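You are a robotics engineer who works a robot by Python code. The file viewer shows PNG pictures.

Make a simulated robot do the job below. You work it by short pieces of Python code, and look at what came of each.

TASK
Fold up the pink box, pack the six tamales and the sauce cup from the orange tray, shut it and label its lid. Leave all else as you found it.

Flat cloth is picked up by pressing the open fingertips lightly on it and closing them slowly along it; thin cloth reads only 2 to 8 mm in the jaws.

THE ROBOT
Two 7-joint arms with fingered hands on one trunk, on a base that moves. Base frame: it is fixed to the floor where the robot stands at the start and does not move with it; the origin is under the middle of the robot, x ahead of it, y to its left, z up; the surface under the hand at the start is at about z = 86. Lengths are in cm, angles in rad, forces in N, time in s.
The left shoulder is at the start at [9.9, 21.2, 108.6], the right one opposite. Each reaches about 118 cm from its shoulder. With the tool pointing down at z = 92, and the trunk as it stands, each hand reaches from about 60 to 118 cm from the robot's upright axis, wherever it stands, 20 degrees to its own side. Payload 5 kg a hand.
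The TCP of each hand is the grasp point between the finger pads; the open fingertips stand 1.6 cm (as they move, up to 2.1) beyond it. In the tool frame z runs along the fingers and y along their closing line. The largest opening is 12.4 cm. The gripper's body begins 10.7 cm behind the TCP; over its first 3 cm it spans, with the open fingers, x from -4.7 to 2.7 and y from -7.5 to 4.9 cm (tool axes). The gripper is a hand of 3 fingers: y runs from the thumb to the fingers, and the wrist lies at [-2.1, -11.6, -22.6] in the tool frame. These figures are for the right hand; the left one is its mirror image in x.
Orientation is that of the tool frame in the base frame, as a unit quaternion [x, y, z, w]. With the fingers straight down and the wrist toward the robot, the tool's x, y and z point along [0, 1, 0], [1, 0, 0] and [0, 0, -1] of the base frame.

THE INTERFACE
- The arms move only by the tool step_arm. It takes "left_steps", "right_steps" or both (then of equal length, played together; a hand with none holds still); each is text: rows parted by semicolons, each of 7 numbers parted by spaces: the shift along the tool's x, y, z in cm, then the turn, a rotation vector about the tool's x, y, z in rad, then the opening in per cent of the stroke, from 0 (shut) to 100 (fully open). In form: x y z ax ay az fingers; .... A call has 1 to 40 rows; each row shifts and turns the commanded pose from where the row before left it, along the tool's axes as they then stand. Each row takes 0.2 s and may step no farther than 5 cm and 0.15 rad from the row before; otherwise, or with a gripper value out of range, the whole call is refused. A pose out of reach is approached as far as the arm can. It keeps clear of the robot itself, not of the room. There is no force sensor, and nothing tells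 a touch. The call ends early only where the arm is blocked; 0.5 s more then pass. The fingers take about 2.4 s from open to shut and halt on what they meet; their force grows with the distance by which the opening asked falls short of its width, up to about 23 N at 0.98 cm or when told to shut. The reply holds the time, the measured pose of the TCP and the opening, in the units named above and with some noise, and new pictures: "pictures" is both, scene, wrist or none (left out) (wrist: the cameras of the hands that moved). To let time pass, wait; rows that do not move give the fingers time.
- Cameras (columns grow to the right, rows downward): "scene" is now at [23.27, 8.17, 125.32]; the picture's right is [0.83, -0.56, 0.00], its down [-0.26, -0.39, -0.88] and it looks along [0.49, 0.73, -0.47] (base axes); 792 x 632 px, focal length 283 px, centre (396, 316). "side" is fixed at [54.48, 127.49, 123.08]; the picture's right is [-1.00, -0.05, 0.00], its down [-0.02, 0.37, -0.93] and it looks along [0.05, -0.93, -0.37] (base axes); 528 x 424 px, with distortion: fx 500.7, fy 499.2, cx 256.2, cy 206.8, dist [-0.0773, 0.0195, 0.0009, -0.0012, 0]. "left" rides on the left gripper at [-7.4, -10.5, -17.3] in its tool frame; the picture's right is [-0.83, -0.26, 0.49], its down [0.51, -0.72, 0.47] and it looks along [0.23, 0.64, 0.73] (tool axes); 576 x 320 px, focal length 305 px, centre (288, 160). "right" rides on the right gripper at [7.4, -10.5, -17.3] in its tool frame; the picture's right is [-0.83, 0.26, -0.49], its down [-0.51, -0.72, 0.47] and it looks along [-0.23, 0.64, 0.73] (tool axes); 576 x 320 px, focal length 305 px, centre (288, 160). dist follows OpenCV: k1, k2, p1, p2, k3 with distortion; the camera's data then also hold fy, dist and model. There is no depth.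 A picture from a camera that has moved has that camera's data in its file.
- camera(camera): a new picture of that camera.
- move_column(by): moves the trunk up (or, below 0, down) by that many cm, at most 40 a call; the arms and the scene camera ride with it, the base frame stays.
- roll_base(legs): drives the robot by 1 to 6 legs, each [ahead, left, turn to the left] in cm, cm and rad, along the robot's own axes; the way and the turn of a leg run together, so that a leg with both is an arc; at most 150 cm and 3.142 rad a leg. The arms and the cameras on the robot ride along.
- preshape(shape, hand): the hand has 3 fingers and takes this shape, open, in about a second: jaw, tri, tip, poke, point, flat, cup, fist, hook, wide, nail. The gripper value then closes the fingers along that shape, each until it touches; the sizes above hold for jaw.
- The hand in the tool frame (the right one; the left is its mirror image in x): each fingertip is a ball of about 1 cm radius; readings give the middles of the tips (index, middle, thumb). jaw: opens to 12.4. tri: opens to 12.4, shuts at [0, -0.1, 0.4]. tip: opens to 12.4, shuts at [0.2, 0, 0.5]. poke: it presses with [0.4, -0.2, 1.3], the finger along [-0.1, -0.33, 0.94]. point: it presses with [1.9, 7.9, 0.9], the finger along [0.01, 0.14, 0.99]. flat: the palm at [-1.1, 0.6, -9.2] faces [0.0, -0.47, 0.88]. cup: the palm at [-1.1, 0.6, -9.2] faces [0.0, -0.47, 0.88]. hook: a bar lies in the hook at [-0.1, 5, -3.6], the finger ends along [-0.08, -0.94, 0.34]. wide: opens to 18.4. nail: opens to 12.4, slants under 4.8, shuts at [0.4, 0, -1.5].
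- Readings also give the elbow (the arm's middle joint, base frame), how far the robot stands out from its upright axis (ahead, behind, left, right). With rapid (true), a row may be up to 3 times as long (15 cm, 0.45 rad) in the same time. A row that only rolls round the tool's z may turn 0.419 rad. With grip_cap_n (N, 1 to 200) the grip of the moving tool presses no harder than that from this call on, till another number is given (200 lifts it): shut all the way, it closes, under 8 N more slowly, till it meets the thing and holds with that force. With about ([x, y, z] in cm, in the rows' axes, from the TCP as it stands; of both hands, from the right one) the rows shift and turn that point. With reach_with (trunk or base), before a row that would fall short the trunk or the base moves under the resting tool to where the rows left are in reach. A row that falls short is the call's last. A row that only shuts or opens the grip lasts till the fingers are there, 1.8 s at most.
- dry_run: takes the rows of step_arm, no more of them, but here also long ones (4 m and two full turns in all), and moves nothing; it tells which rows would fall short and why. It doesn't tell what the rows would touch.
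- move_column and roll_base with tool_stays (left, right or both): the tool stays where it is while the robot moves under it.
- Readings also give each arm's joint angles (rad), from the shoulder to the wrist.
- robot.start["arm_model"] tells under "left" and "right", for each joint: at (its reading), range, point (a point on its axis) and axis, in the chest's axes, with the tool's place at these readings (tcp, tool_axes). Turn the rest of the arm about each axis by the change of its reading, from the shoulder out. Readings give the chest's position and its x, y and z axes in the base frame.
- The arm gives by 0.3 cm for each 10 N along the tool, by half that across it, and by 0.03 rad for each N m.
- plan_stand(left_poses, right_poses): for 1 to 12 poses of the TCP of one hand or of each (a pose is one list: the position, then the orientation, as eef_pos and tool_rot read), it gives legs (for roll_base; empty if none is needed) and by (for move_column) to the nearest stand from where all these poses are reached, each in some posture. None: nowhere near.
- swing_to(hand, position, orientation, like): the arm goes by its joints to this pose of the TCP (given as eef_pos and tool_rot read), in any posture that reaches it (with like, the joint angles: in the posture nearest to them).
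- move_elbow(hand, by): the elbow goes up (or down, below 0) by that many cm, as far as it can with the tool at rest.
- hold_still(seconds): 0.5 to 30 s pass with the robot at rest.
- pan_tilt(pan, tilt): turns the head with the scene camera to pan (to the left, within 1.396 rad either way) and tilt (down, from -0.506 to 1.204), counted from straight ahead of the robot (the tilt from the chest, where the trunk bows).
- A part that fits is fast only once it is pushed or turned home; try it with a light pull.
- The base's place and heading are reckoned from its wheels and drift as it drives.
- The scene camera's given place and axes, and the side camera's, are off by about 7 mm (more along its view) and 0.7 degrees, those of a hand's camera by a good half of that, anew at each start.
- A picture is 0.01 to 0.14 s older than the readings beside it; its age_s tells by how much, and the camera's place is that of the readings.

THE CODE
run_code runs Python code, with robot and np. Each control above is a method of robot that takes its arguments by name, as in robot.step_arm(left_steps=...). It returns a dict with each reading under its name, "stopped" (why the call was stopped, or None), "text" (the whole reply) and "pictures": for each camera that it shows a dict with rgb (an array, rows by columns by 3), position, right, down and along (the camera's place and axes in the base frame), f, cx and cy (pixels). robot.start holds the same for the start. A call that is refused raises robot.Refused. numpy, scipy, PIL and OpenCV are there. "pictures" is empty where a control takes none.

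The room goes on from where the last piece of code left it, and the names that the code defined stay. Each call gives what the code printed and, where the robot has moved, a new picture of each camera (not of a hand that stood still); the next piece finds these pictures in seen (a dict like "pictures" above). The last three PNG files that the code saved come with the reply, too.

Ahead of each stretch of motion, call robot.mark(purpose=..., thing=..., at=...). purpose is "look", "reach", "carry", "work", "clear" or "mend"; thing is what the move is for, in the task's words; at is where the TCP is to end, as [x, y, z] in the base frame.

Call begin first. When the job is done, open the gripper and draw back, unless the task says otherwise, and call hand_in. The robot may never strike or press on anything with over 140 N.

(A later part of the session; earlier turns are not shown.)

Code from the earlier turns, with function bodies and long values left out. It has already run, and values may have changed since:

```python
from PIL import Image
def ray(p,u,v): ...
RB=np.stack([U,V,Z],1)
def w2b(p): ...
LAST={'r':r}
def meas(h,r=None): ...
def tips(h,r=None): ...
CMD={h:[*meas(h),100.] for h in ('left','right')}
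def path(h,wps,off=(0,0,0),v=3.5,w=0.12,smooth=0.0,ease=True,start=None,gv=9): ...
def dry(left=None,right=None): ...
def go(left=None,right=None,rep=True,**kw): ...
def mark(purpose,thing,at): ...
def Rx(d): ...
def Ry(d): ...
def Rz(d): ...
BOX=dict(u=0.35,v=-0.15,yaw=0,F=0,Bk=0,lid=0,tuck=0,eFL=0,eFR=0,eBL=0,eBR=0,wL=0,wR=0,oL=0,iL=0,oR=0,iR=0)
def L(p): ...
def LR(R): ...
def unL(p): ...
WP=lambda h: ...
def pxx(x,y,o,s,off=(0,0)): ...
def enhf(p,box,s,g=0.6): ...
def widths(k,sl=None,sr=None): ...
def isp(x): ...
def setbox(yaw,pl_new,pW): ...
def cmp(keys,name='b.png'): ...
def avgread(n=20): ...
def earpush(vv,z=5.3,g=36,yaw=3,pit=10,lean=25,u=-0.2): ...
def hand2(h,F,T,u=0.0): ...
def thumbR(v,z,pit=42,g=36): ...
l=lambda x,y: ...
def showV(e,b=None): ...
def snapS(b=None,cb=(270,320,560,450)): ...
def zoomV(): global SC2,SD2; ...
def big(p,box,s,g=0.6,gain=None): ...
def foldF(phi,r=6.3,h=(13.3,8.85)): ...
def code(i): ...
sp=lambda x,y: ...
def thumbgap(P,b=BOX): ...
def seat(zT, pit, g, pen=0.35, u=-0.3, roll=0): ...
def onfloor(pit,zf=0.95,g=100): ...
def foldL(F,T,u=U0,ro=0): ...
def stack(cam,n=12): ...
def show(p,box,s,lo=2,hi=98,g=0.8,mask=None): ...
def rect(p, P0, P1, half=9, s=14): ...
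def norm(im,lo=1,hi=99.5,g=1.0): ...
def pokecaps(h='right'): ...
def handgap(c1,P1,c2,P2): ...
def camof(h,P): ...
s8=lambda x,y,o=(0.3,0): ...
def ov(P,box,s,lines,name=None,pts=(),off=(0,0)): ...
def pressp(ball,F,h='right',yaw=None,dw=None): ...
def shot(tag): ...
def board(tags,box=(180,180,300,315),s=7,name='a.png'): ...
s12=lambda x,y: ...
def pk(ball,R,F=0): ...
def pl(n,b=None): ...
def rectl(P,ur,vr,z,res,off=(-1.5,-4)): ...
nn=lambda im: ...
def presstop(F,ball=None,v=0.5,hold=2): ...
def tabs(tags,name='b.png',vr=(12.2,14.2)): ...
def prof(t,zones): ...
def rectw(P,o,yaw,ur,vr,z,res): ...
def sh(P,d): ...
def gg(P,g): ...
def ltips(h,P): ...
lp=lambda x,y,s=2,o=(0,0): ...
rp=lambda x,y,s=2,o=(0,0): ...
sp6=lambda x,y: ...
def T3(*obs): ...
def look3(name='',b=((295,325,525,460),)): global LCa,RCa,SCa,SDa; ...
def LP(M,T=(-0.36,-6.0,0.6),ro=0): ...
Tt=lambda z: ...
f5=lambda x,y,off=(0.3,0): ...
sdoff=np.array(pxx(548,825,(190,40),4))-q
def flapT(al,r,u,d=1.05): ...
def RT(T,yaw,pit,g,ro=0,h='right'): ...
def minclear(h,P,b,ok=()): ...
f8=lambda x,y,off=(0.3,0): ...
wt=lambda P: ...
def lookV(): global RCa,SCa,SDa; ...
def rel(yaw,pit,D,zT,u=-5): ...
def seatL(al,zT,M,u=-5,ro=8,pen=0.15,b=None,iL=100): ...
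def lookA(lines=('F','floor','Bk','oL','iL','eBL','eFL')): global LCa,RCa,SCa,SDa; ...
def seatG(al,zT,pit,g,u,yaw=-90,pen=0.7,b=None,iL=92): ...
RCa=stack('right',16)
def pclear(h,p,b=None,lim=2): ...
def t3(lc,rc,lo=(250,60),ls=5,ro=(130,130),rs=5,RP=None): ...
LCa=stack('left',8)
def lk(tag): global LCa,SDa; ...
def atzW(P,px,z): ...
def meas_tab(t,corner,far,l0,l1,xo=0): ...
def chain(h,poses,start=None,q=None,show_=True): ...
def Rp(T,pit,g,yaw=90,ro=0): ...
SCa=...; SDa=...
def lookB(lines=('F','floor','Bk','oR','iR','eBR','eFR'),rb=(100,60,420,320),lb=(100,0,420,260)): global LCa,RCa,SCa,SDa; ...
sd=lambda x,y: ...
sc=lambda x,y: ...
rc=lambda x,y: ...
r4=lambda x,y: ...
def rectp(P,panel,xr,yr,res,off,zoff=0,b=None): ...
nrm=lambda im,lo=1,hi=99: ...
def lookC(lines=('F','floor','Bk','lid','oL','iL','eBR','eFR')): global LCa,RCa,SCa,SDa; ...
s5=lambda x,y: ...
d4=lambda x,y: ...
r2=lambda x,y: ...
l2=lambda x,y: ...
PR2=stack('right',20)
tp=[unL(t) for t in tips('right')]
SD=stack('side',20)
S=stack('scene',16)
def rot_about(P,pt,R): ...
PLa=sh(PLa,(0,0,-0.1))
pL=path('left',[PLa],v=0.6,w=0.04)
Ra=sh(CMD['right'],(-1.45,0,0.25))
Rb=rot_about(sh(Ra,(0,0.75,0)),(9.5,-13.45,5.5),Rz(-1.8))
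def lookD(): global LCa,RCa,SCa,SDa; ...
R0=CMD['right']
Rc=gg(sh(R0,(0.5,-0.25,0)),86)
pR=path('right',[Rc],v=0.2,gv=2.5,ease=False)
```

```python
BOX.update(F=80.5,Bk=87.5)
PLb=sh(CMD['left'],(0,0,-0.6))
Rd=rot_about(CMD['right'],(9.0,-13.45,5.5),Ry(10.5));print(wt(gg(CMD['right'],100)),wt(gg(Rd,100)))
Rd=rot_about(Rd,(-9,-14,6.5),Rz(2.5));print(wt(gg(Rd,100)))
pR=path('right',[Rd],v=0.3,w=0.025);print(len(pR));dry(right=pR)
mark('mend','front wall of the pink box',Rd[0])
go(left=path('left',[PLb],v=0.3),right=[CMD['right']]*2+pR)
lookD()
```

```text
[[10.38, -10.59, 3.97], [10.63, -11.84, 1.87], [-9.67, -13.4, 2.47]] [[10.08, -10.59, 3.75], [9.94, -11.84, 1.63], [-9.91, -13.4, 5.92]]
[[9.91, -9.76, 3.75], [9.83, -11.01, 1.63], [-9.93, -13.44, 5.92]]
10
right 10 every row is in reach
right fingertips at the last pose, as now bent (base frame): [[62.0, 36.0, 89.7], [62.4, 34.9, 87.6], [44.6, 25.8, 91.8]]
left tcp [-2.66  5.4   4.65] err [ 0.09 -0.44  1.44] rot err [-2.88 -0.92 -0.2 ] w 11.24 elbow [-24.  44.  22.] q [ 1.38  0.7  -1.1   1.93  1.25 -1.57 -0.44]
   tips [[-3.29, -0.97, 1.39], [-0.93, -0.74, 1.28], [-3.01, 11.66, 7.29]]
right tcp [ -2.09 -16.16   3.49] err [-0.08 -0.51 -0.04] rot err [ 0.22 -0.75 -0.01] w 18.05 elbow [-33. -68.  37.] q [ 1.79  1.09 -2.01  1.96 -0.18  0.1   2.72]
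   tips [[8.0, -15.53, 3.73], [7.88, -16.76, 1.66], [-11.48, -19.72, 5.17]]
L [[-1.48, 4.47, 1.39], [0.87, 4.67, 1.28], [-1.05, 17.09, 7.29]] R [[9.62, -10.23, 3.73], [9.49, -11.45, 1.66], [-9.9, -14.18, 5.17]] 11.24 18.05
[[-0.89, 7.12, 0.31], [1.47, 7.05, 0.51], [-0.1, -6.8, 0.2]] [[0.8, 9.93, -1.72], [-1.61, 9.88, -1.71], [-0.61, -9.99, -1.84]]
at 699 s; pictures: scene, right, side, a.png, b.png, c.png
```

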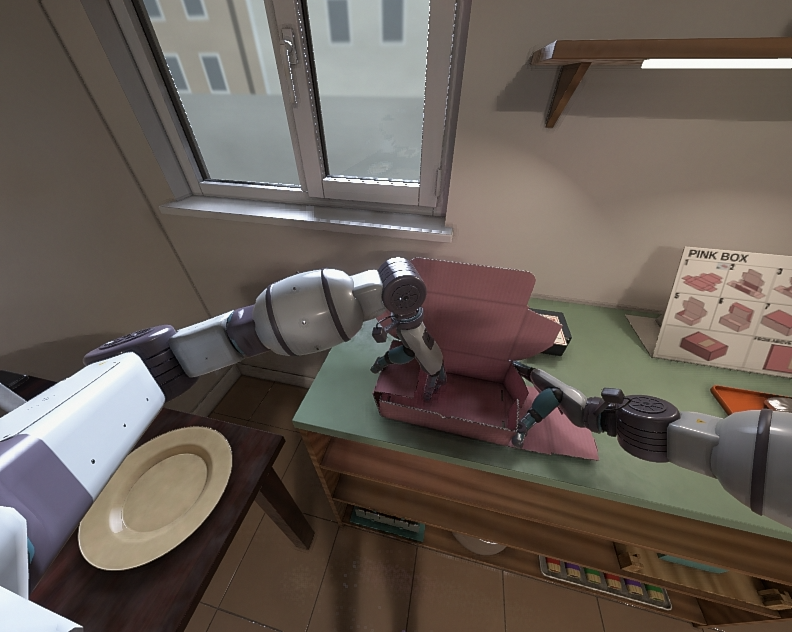

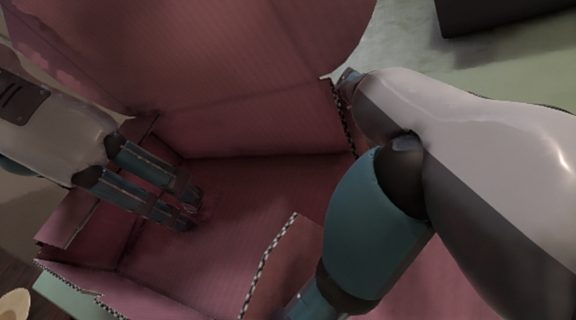

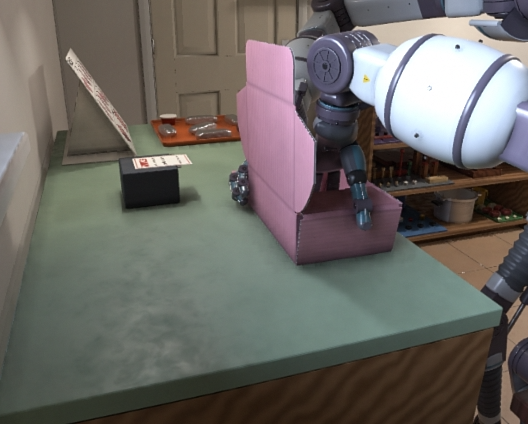

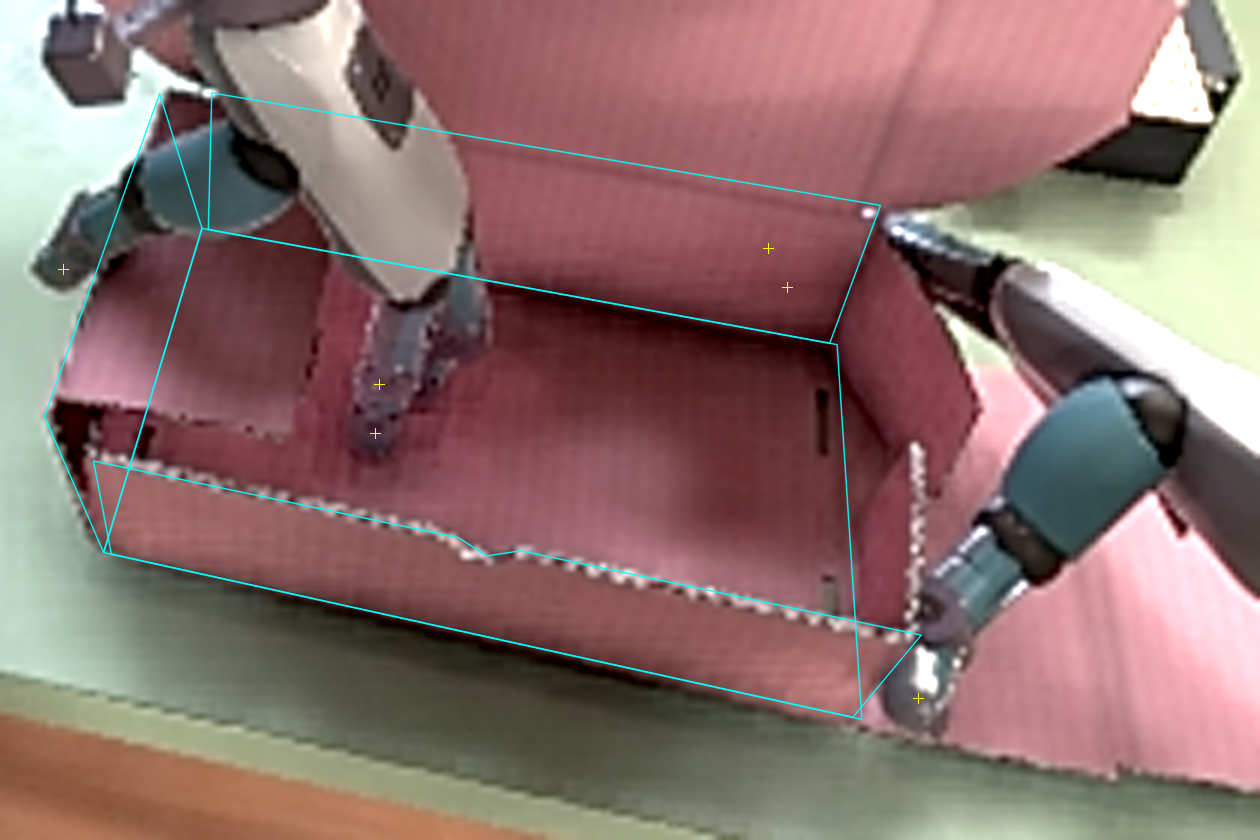

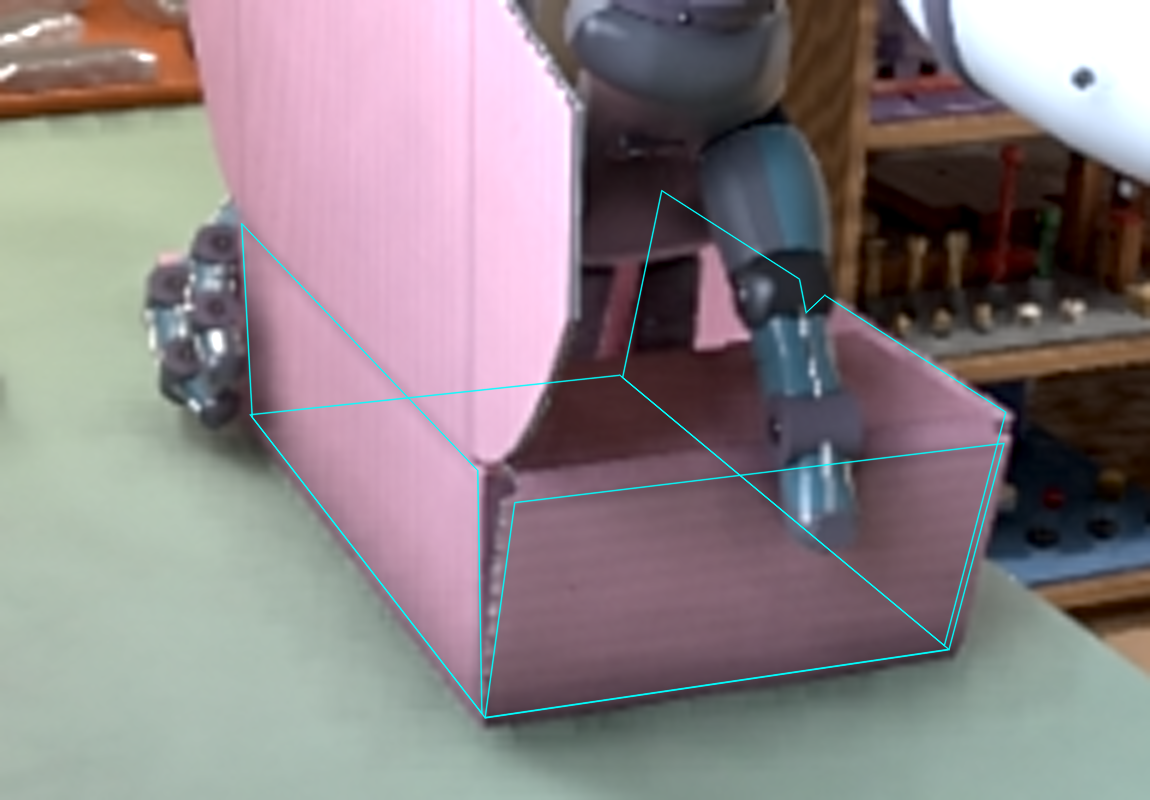

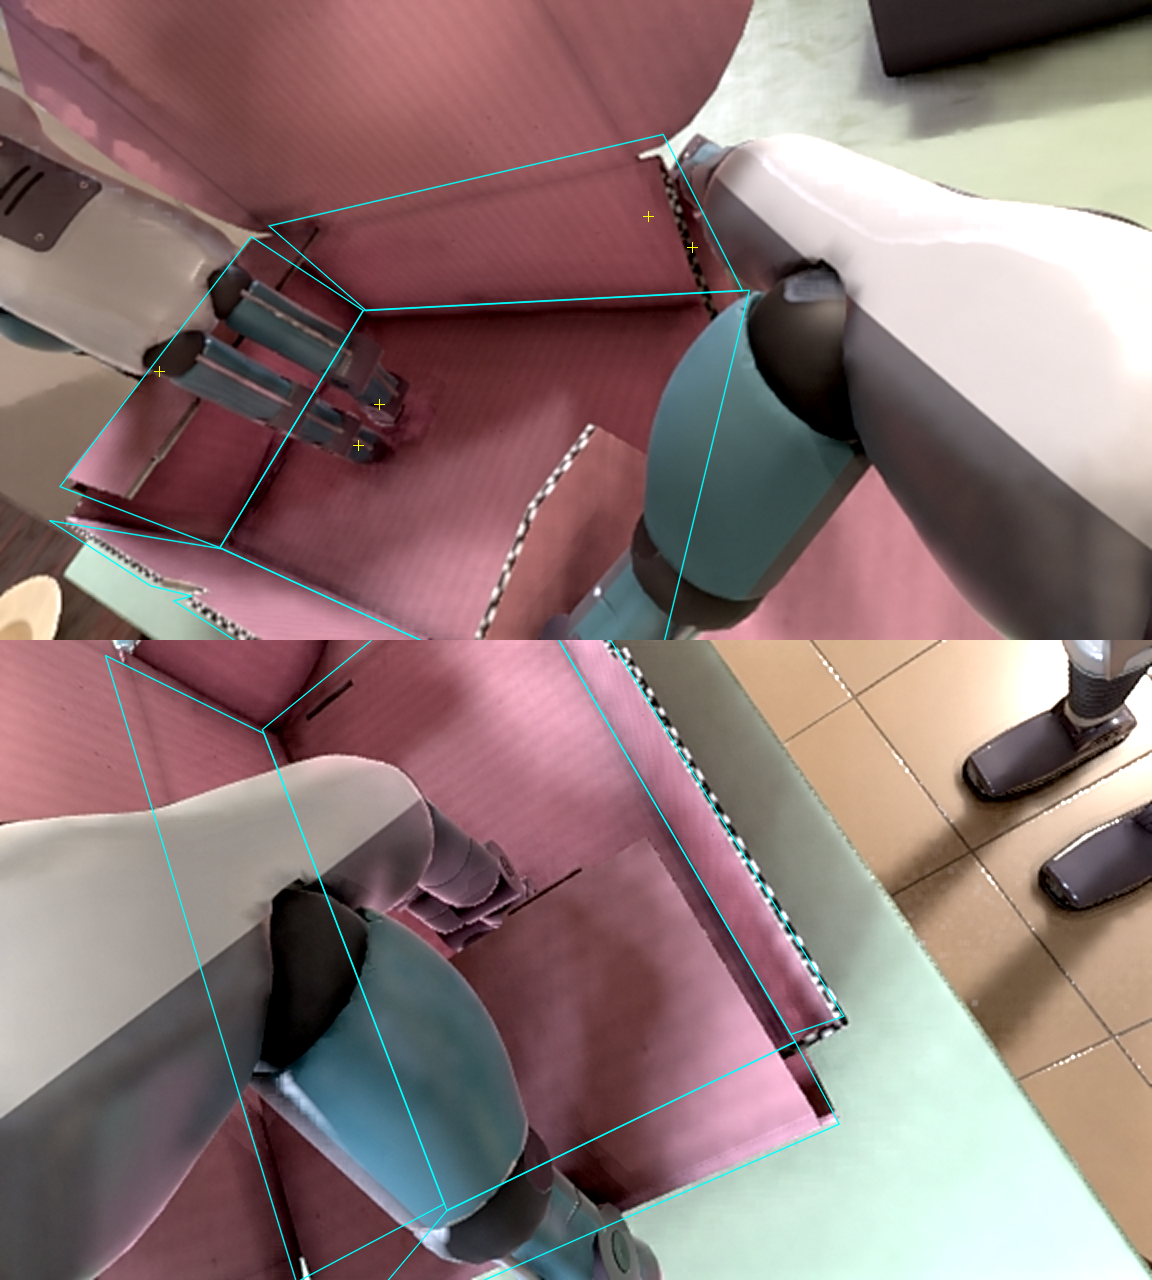

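```python
S=stack('scene',20);SD=stack('side',20)
Image.fromarray(show(S,(495,350,575,460),11,hi=99)).save('a.png')
Image.fromarray(show(SD,(220,150,265,215),16,hi=99)).save('b.png')
p,R=meas('right')
def intool(P,px,x):
    d=RB.T@ray(P,*px);o=w2b(P['position']);ol=R.T@(o-p);dl=R.T@d;t=(x-ol[0])/dl[0];q=ol+t*dl;return q.round(2),unL(p+R@np.array([x-0.95,q[1],q[2]])).round(2)
s6=lambda x,y:pxx(x,y,(365,325),6,(0.3,0))
print('tip',intool(S,s6(916,700),-0.6))
for x in (0.4,0.6): print('dip',intool(S,s6(932,607),x))
print('pip',intool(S,s6(1015,545),0.8))
```

```text
tip (array([ -0.6 , -10.01,  -1.75]), array([ -9.96, -14.58,   4.31]))
dip (array([ 0.4 , -7.64, -3.24]), array([ -7.32, -14.97,   5.6 ]))
dip (array([ 0.6 , -7.78, -3.26]), array([ -7.45, -14.9 ,   5.8 ]))
pip (array([ 0.8 , -6.48, -6.39]), array([ -5.54, -17.25,   7.34]))
at 703 s; pictures: a.png, b.png
```

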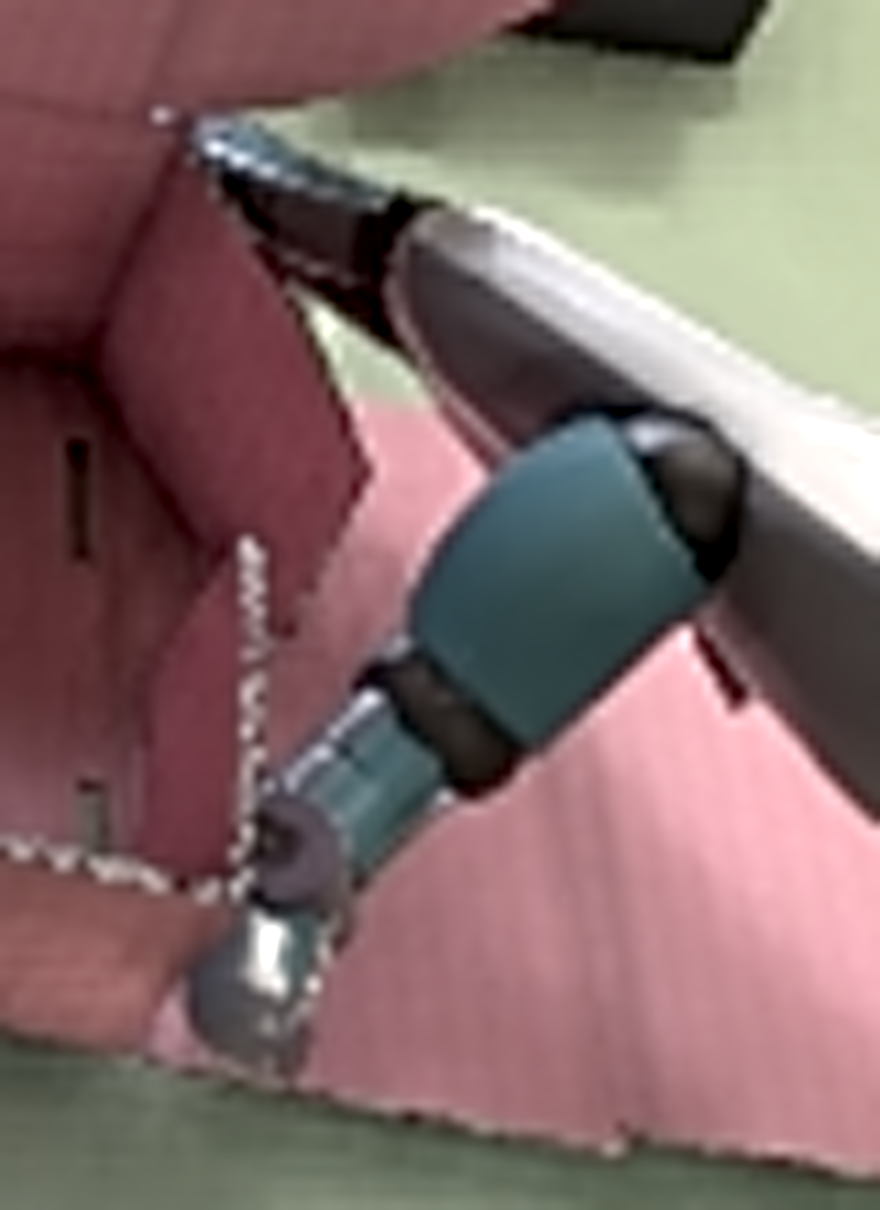

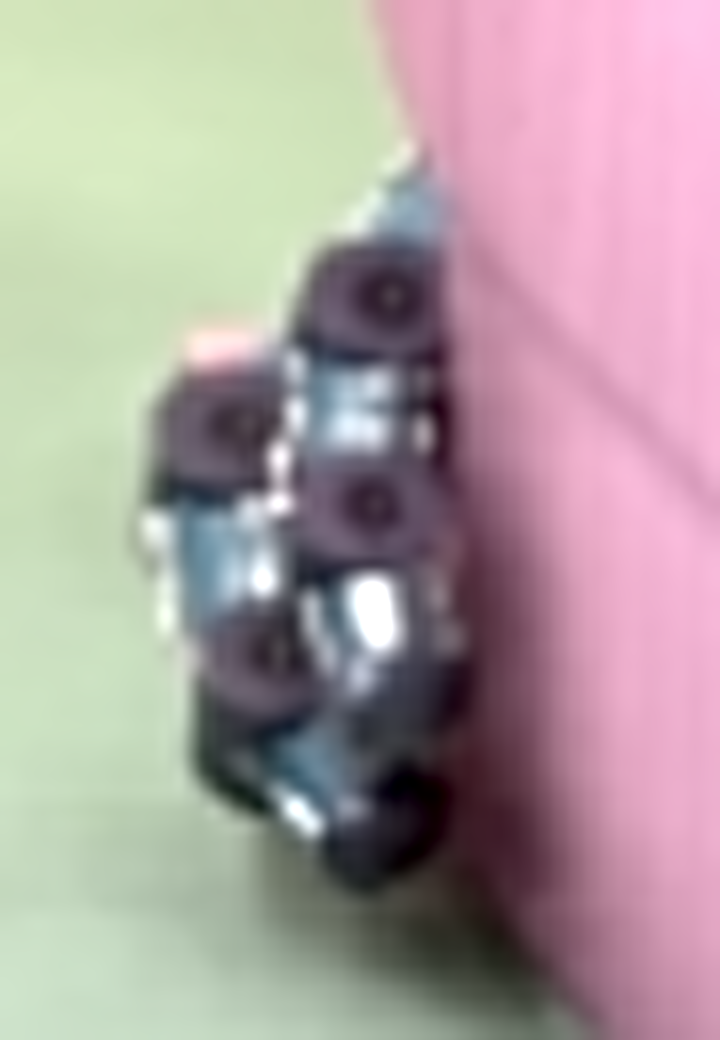

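```python
BOX.update(Bk=90)
R0=gg(CMD['right'],100);Re=sh(R0,(1.15,0.1,0))
pR=[R0]+path('right',[Re],v=0.25,start=R0)
pR+=[gg(Re,g_) for g_ in (96,92,88,84,84,84)]
mark('mend','front and back walls of the pink box',Re[0])
go(right=pR)
lookD()
```

```text
right tcp [ -0.95 -16.09   3.64] err [-0.1  -0.55  0.11] rot err [ 0.13 -0.14  0.46] w 18.11 elbow [-32. -67.  37.] q [ 1.82  1.07 -2.03  1.93 -0.17  0.12  2.73]
   tips [[8.88, -15.28, 3.8], [8.92, -16.49, 1.62], [-10.47, -19.73, 5.81]]
L [[-1.59, 4.66, 1.56], [0.91, 4.77, 1.51], [-1.14, 17.23, 7.36]] R [[10.51, -9.99, 3.8], [10.53, -11.2, 1.62], [-8.89, -14.2, 5.81]] 11.12 18.11
[[-0.89, 7.12, 0.31], [1.61, 7.11, 0.41], [-0.06, -6.71, 0.28]] [[0.86, 9.7, -1.6], [-1.63, 9.83, -1.56], [-0.29, -10.22, -2.0]]
at 707 s; pictures: scene, right, side, a.png, b.png, c.png
```

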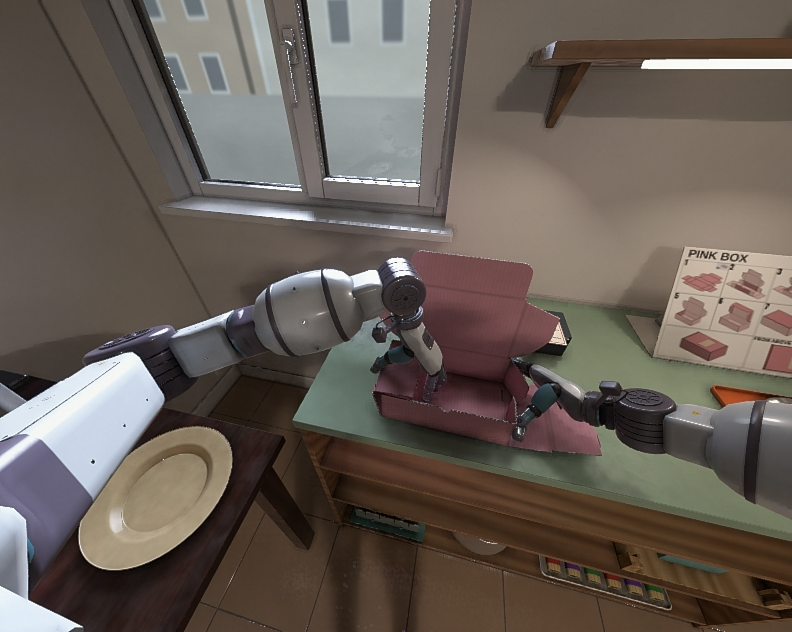

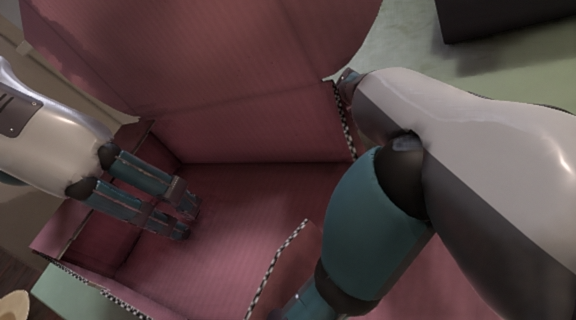

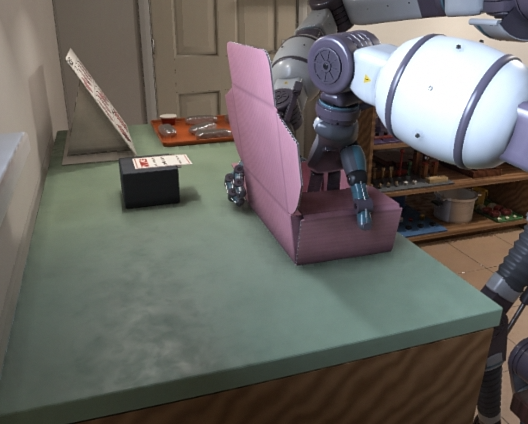

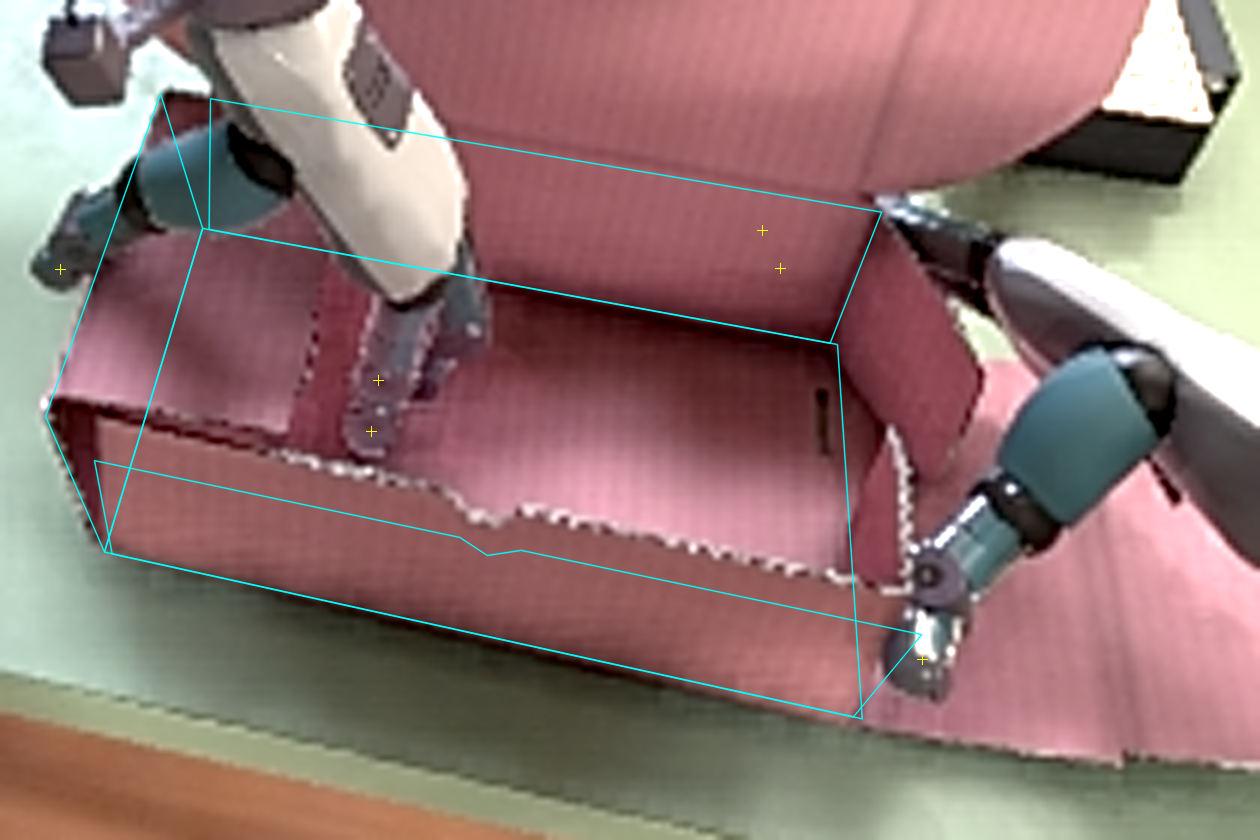

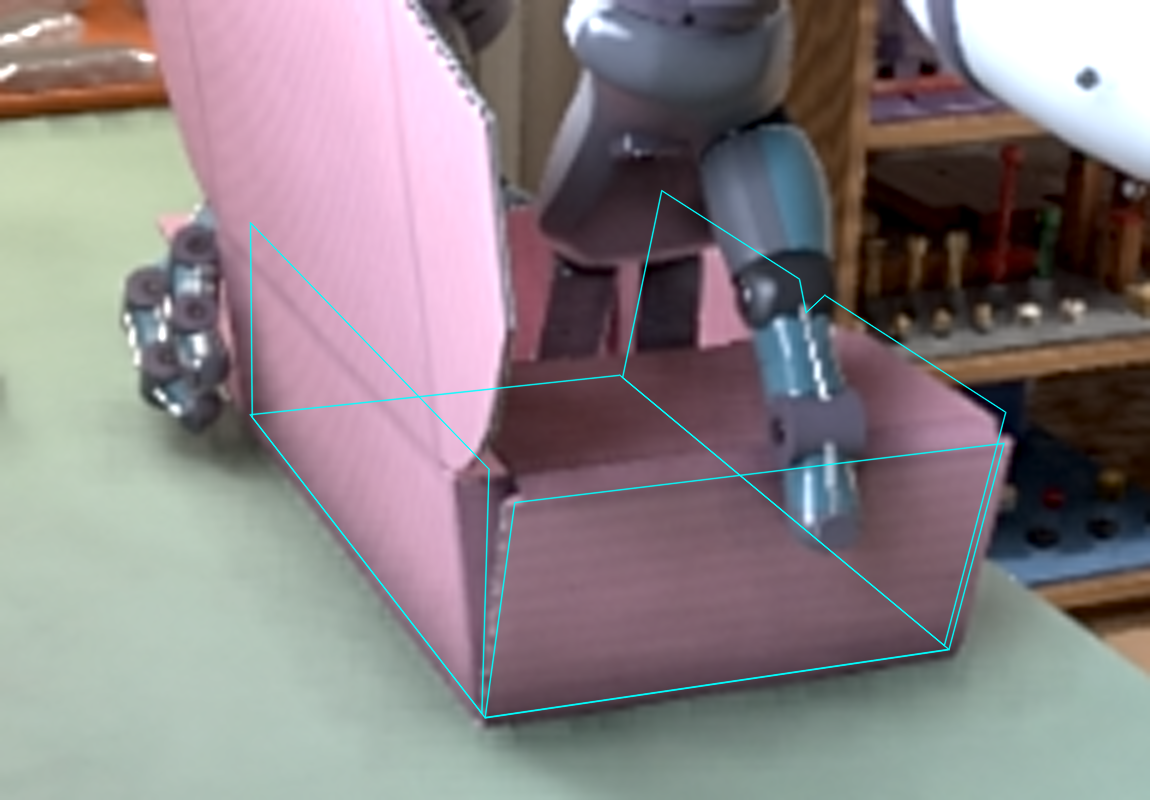

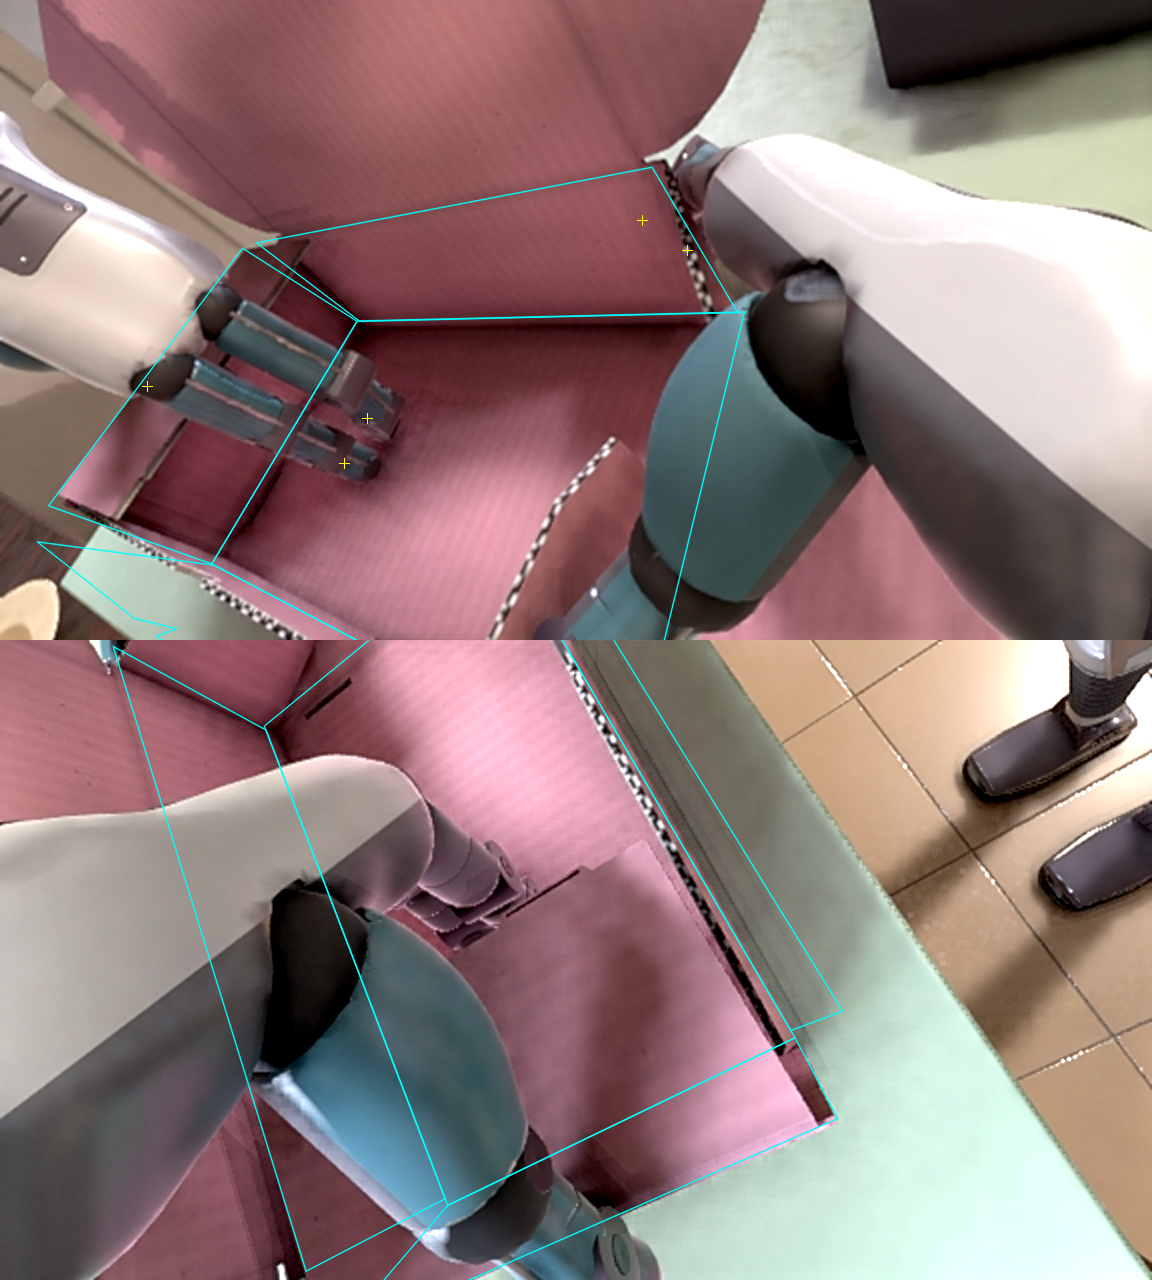

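```python
Rf=sh(CMD['right'],(-0.35,-0.2,0))
mark('mend','front and back walls of the pink box',Rf[0])
go(right=path('right',[Rf],v=0.2),rep=False);print(LAST['r']['right_gripper_width'],LAST['r']['right_fingertips'])
def cycle(h,full,gc,extra=0.12,d=(0,0,0)):
    w=LAST['r'][h+'_gripper_width'];P=CMD[h];go_=min(100,(w+extra)/full*100);P2=sh(P,d)
    go(**{h:[gg(P,go_),gg(P2,gc),gg(P2,gc)]},rep=False);print('cycle',w,'->',LAST['r'][h+'_gripper_width'],LAST['r'][h+'_fingertips'],(meas(h)[0]-CMD[h][0]).round(2))
cycle('right',18.4,84,d=(-0.1,0,0))
lookD()
```

```text
18.09 [[0.86, 9.7, -1.6], [-1.63, 9.83, -1.56], [-0.33, -10.11, -1.78]]
cycle 18.09 -> 17.0 [[0.82, 9.79, -1.65], [-1.61, 9.1, -0.7], [-0.28, -9.98, -1.41]] [-0.16 -0.58  0.2 ]
L [[-1.58, 4.63, 1.55], [0.89, 4.85, 1.4], [-1.21, 17.14, 7.38]] R [[10.09, -10.22, 3.83], [9.11, -10.77, 1.38], [-9.28, -13.94, 5.62]] 11.11 17.0
[[-0.89, 7.12, 0.31], [1.58, 7.05, 0.56], [-0.15, -6.67, 0.25]] [[0.82, 9.79, -1.65], [-1.61, 9.1, -0.7], [-0.28, -9.98, -1.41]]
at 710 s; pictures: scene, right, side, a.png, b.png, c.png
```

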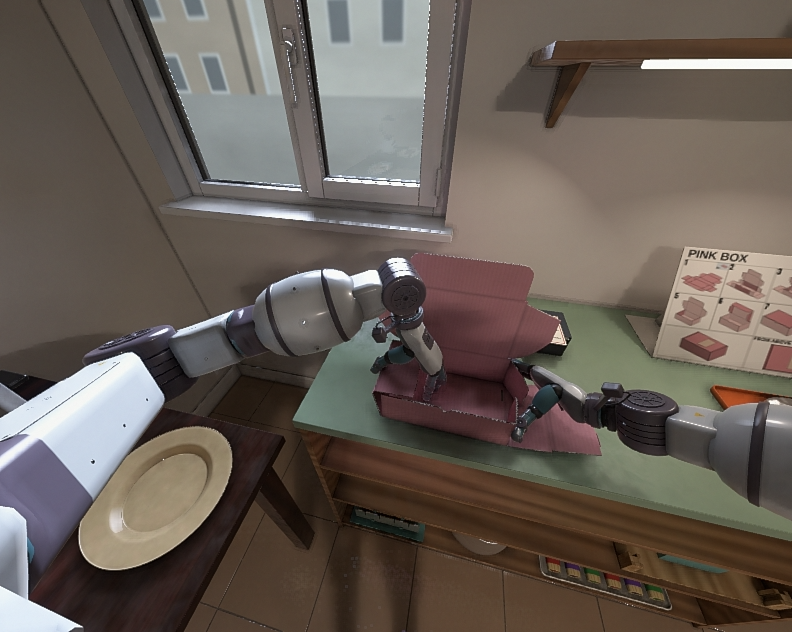

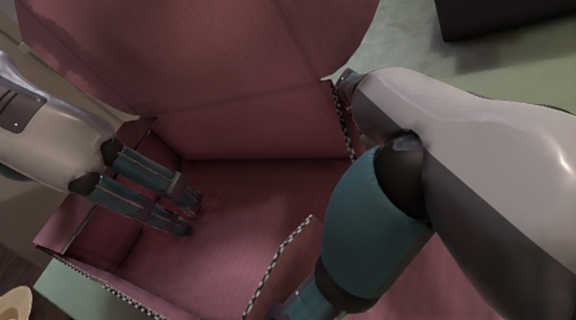

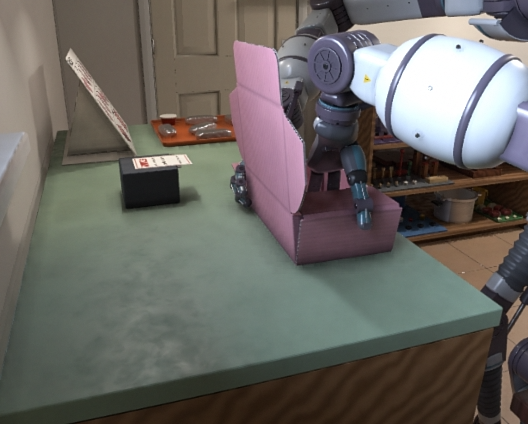

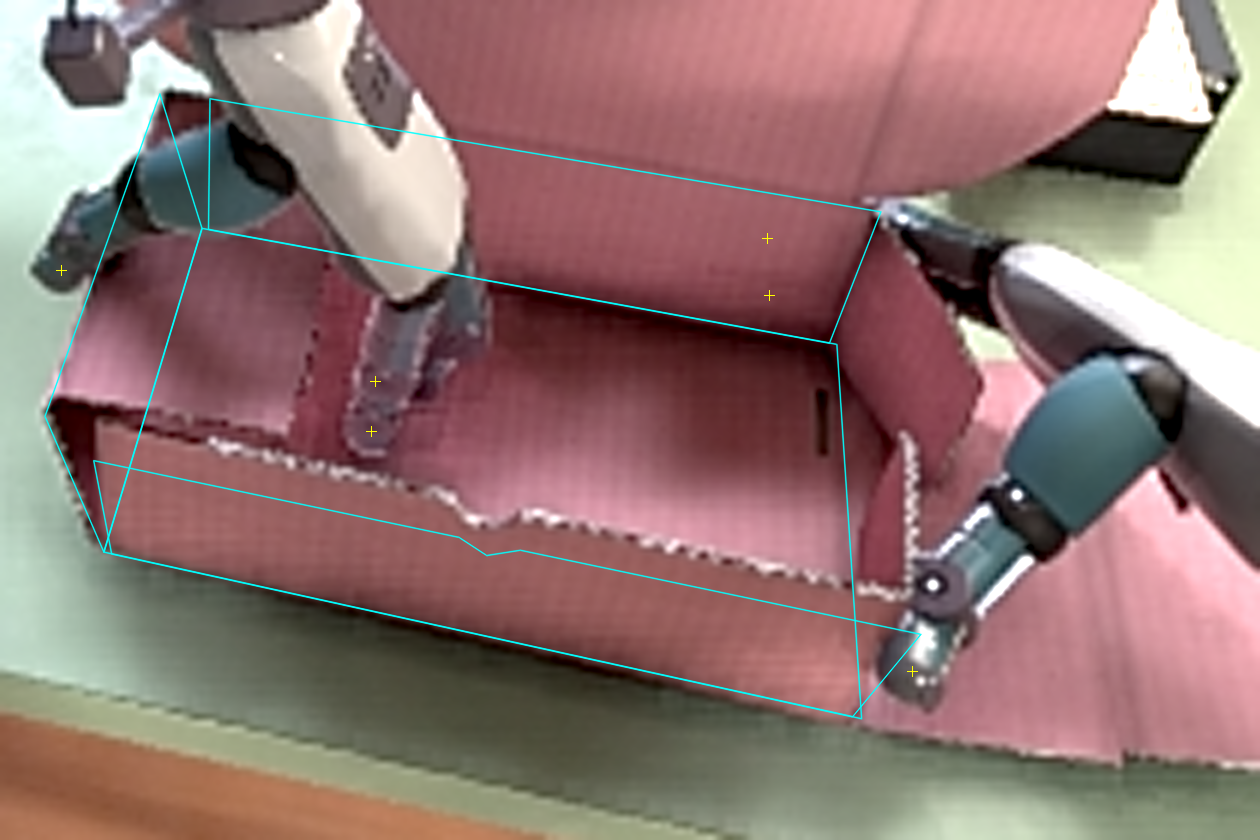

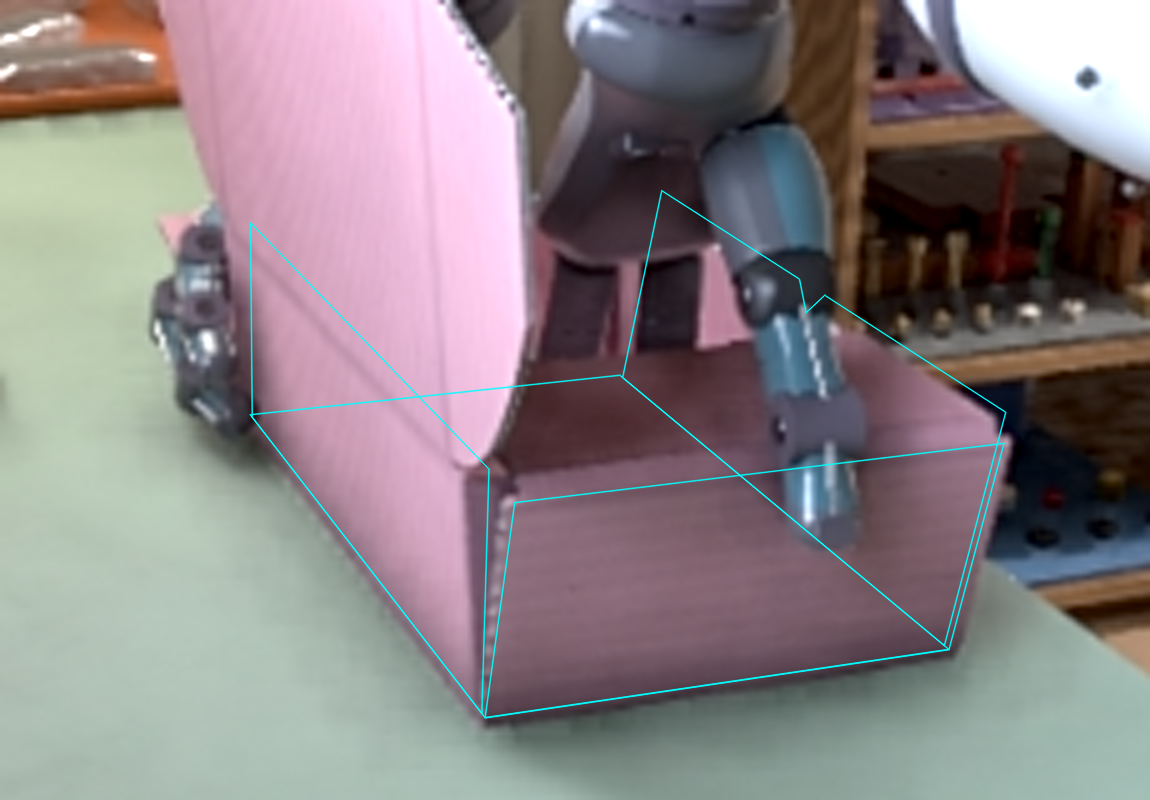

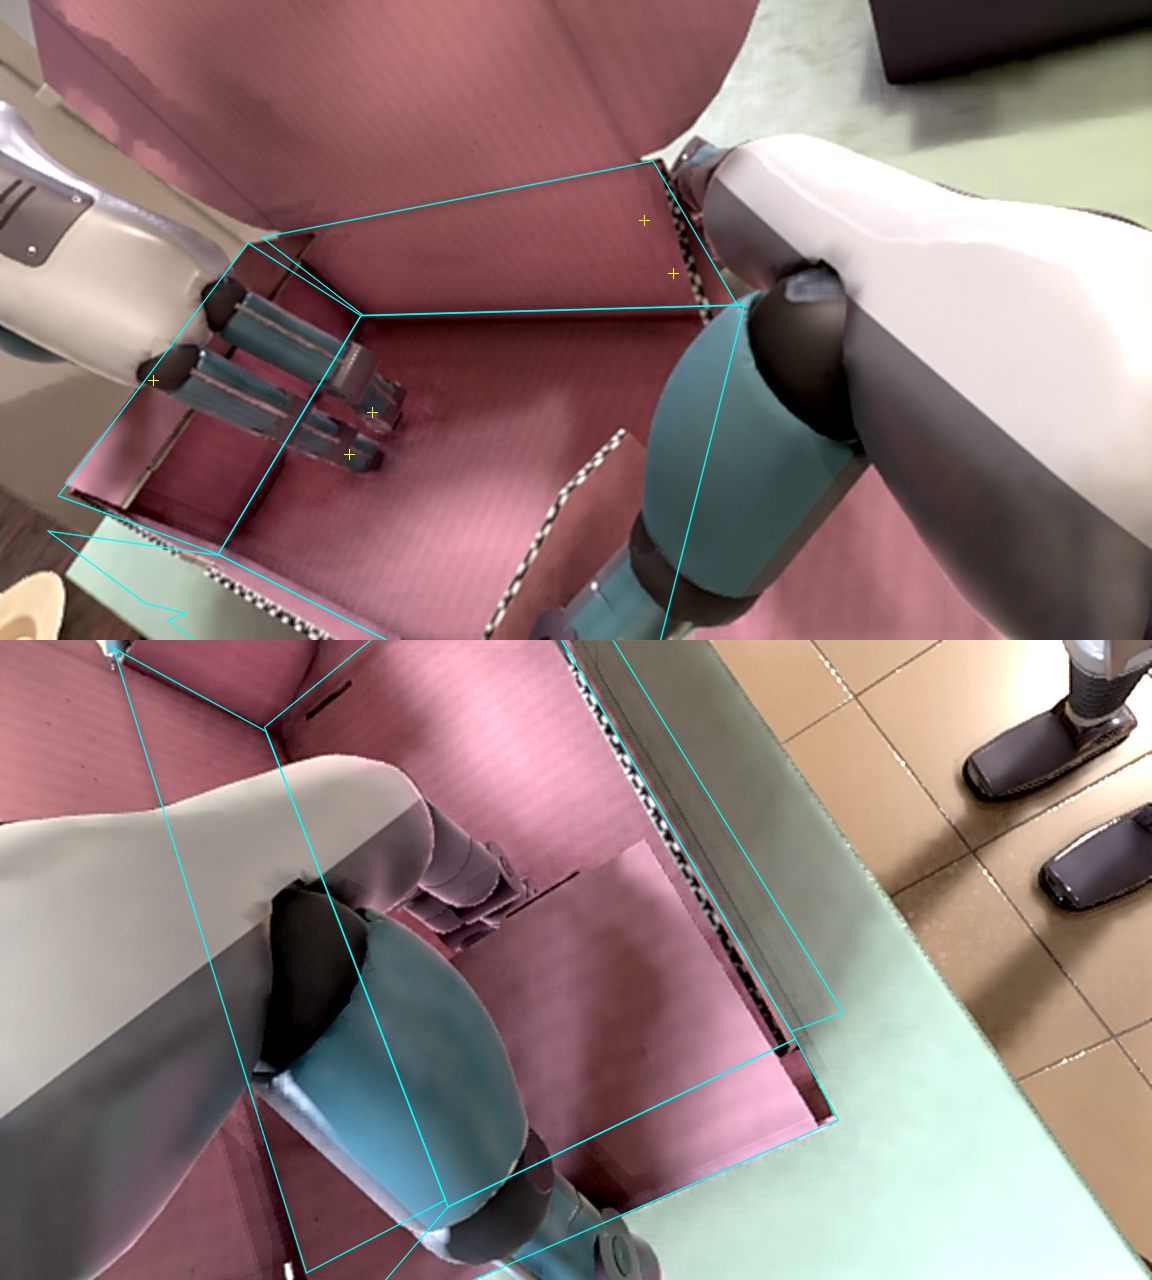

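```python
BOX.update(F=90,Bk=89)
mark('mend','front and back walls of the pink box',CMD['right'][0])
cycle('right',18.4,80,extra=0.15,d=(-0.3,0,0))
lookD()
```

```text
cycle 17.0 -> 17.05 [[0.78, 9.62, -1.57], [-1.64, 9.15, -0.74], [-0.26, -9.79, -1.51]] [ 0.01 -0.64  0.27]
L [[-1.56, 4.64, 1.55], [0.87, 4.77, 1.4], [-1.19, 17.19, 7.42]] R [[9.77, -10.26, 3.89], [9.05, -10.87, 1.46], [-9.21, -14.04, 5.69]] 11.1 17.05
[[-0.89, 7.12, 0.31], [1.54, 7.13, 0.52], [-0.12, -6.72, 0.2]] [[0.78, 9.62, -1.57], [-1.64, 9.15, -0.74], [-0.26, -9.79, -1.51]]
at 712 s; pictures: scene, side, a.png, b.png, c.png
```

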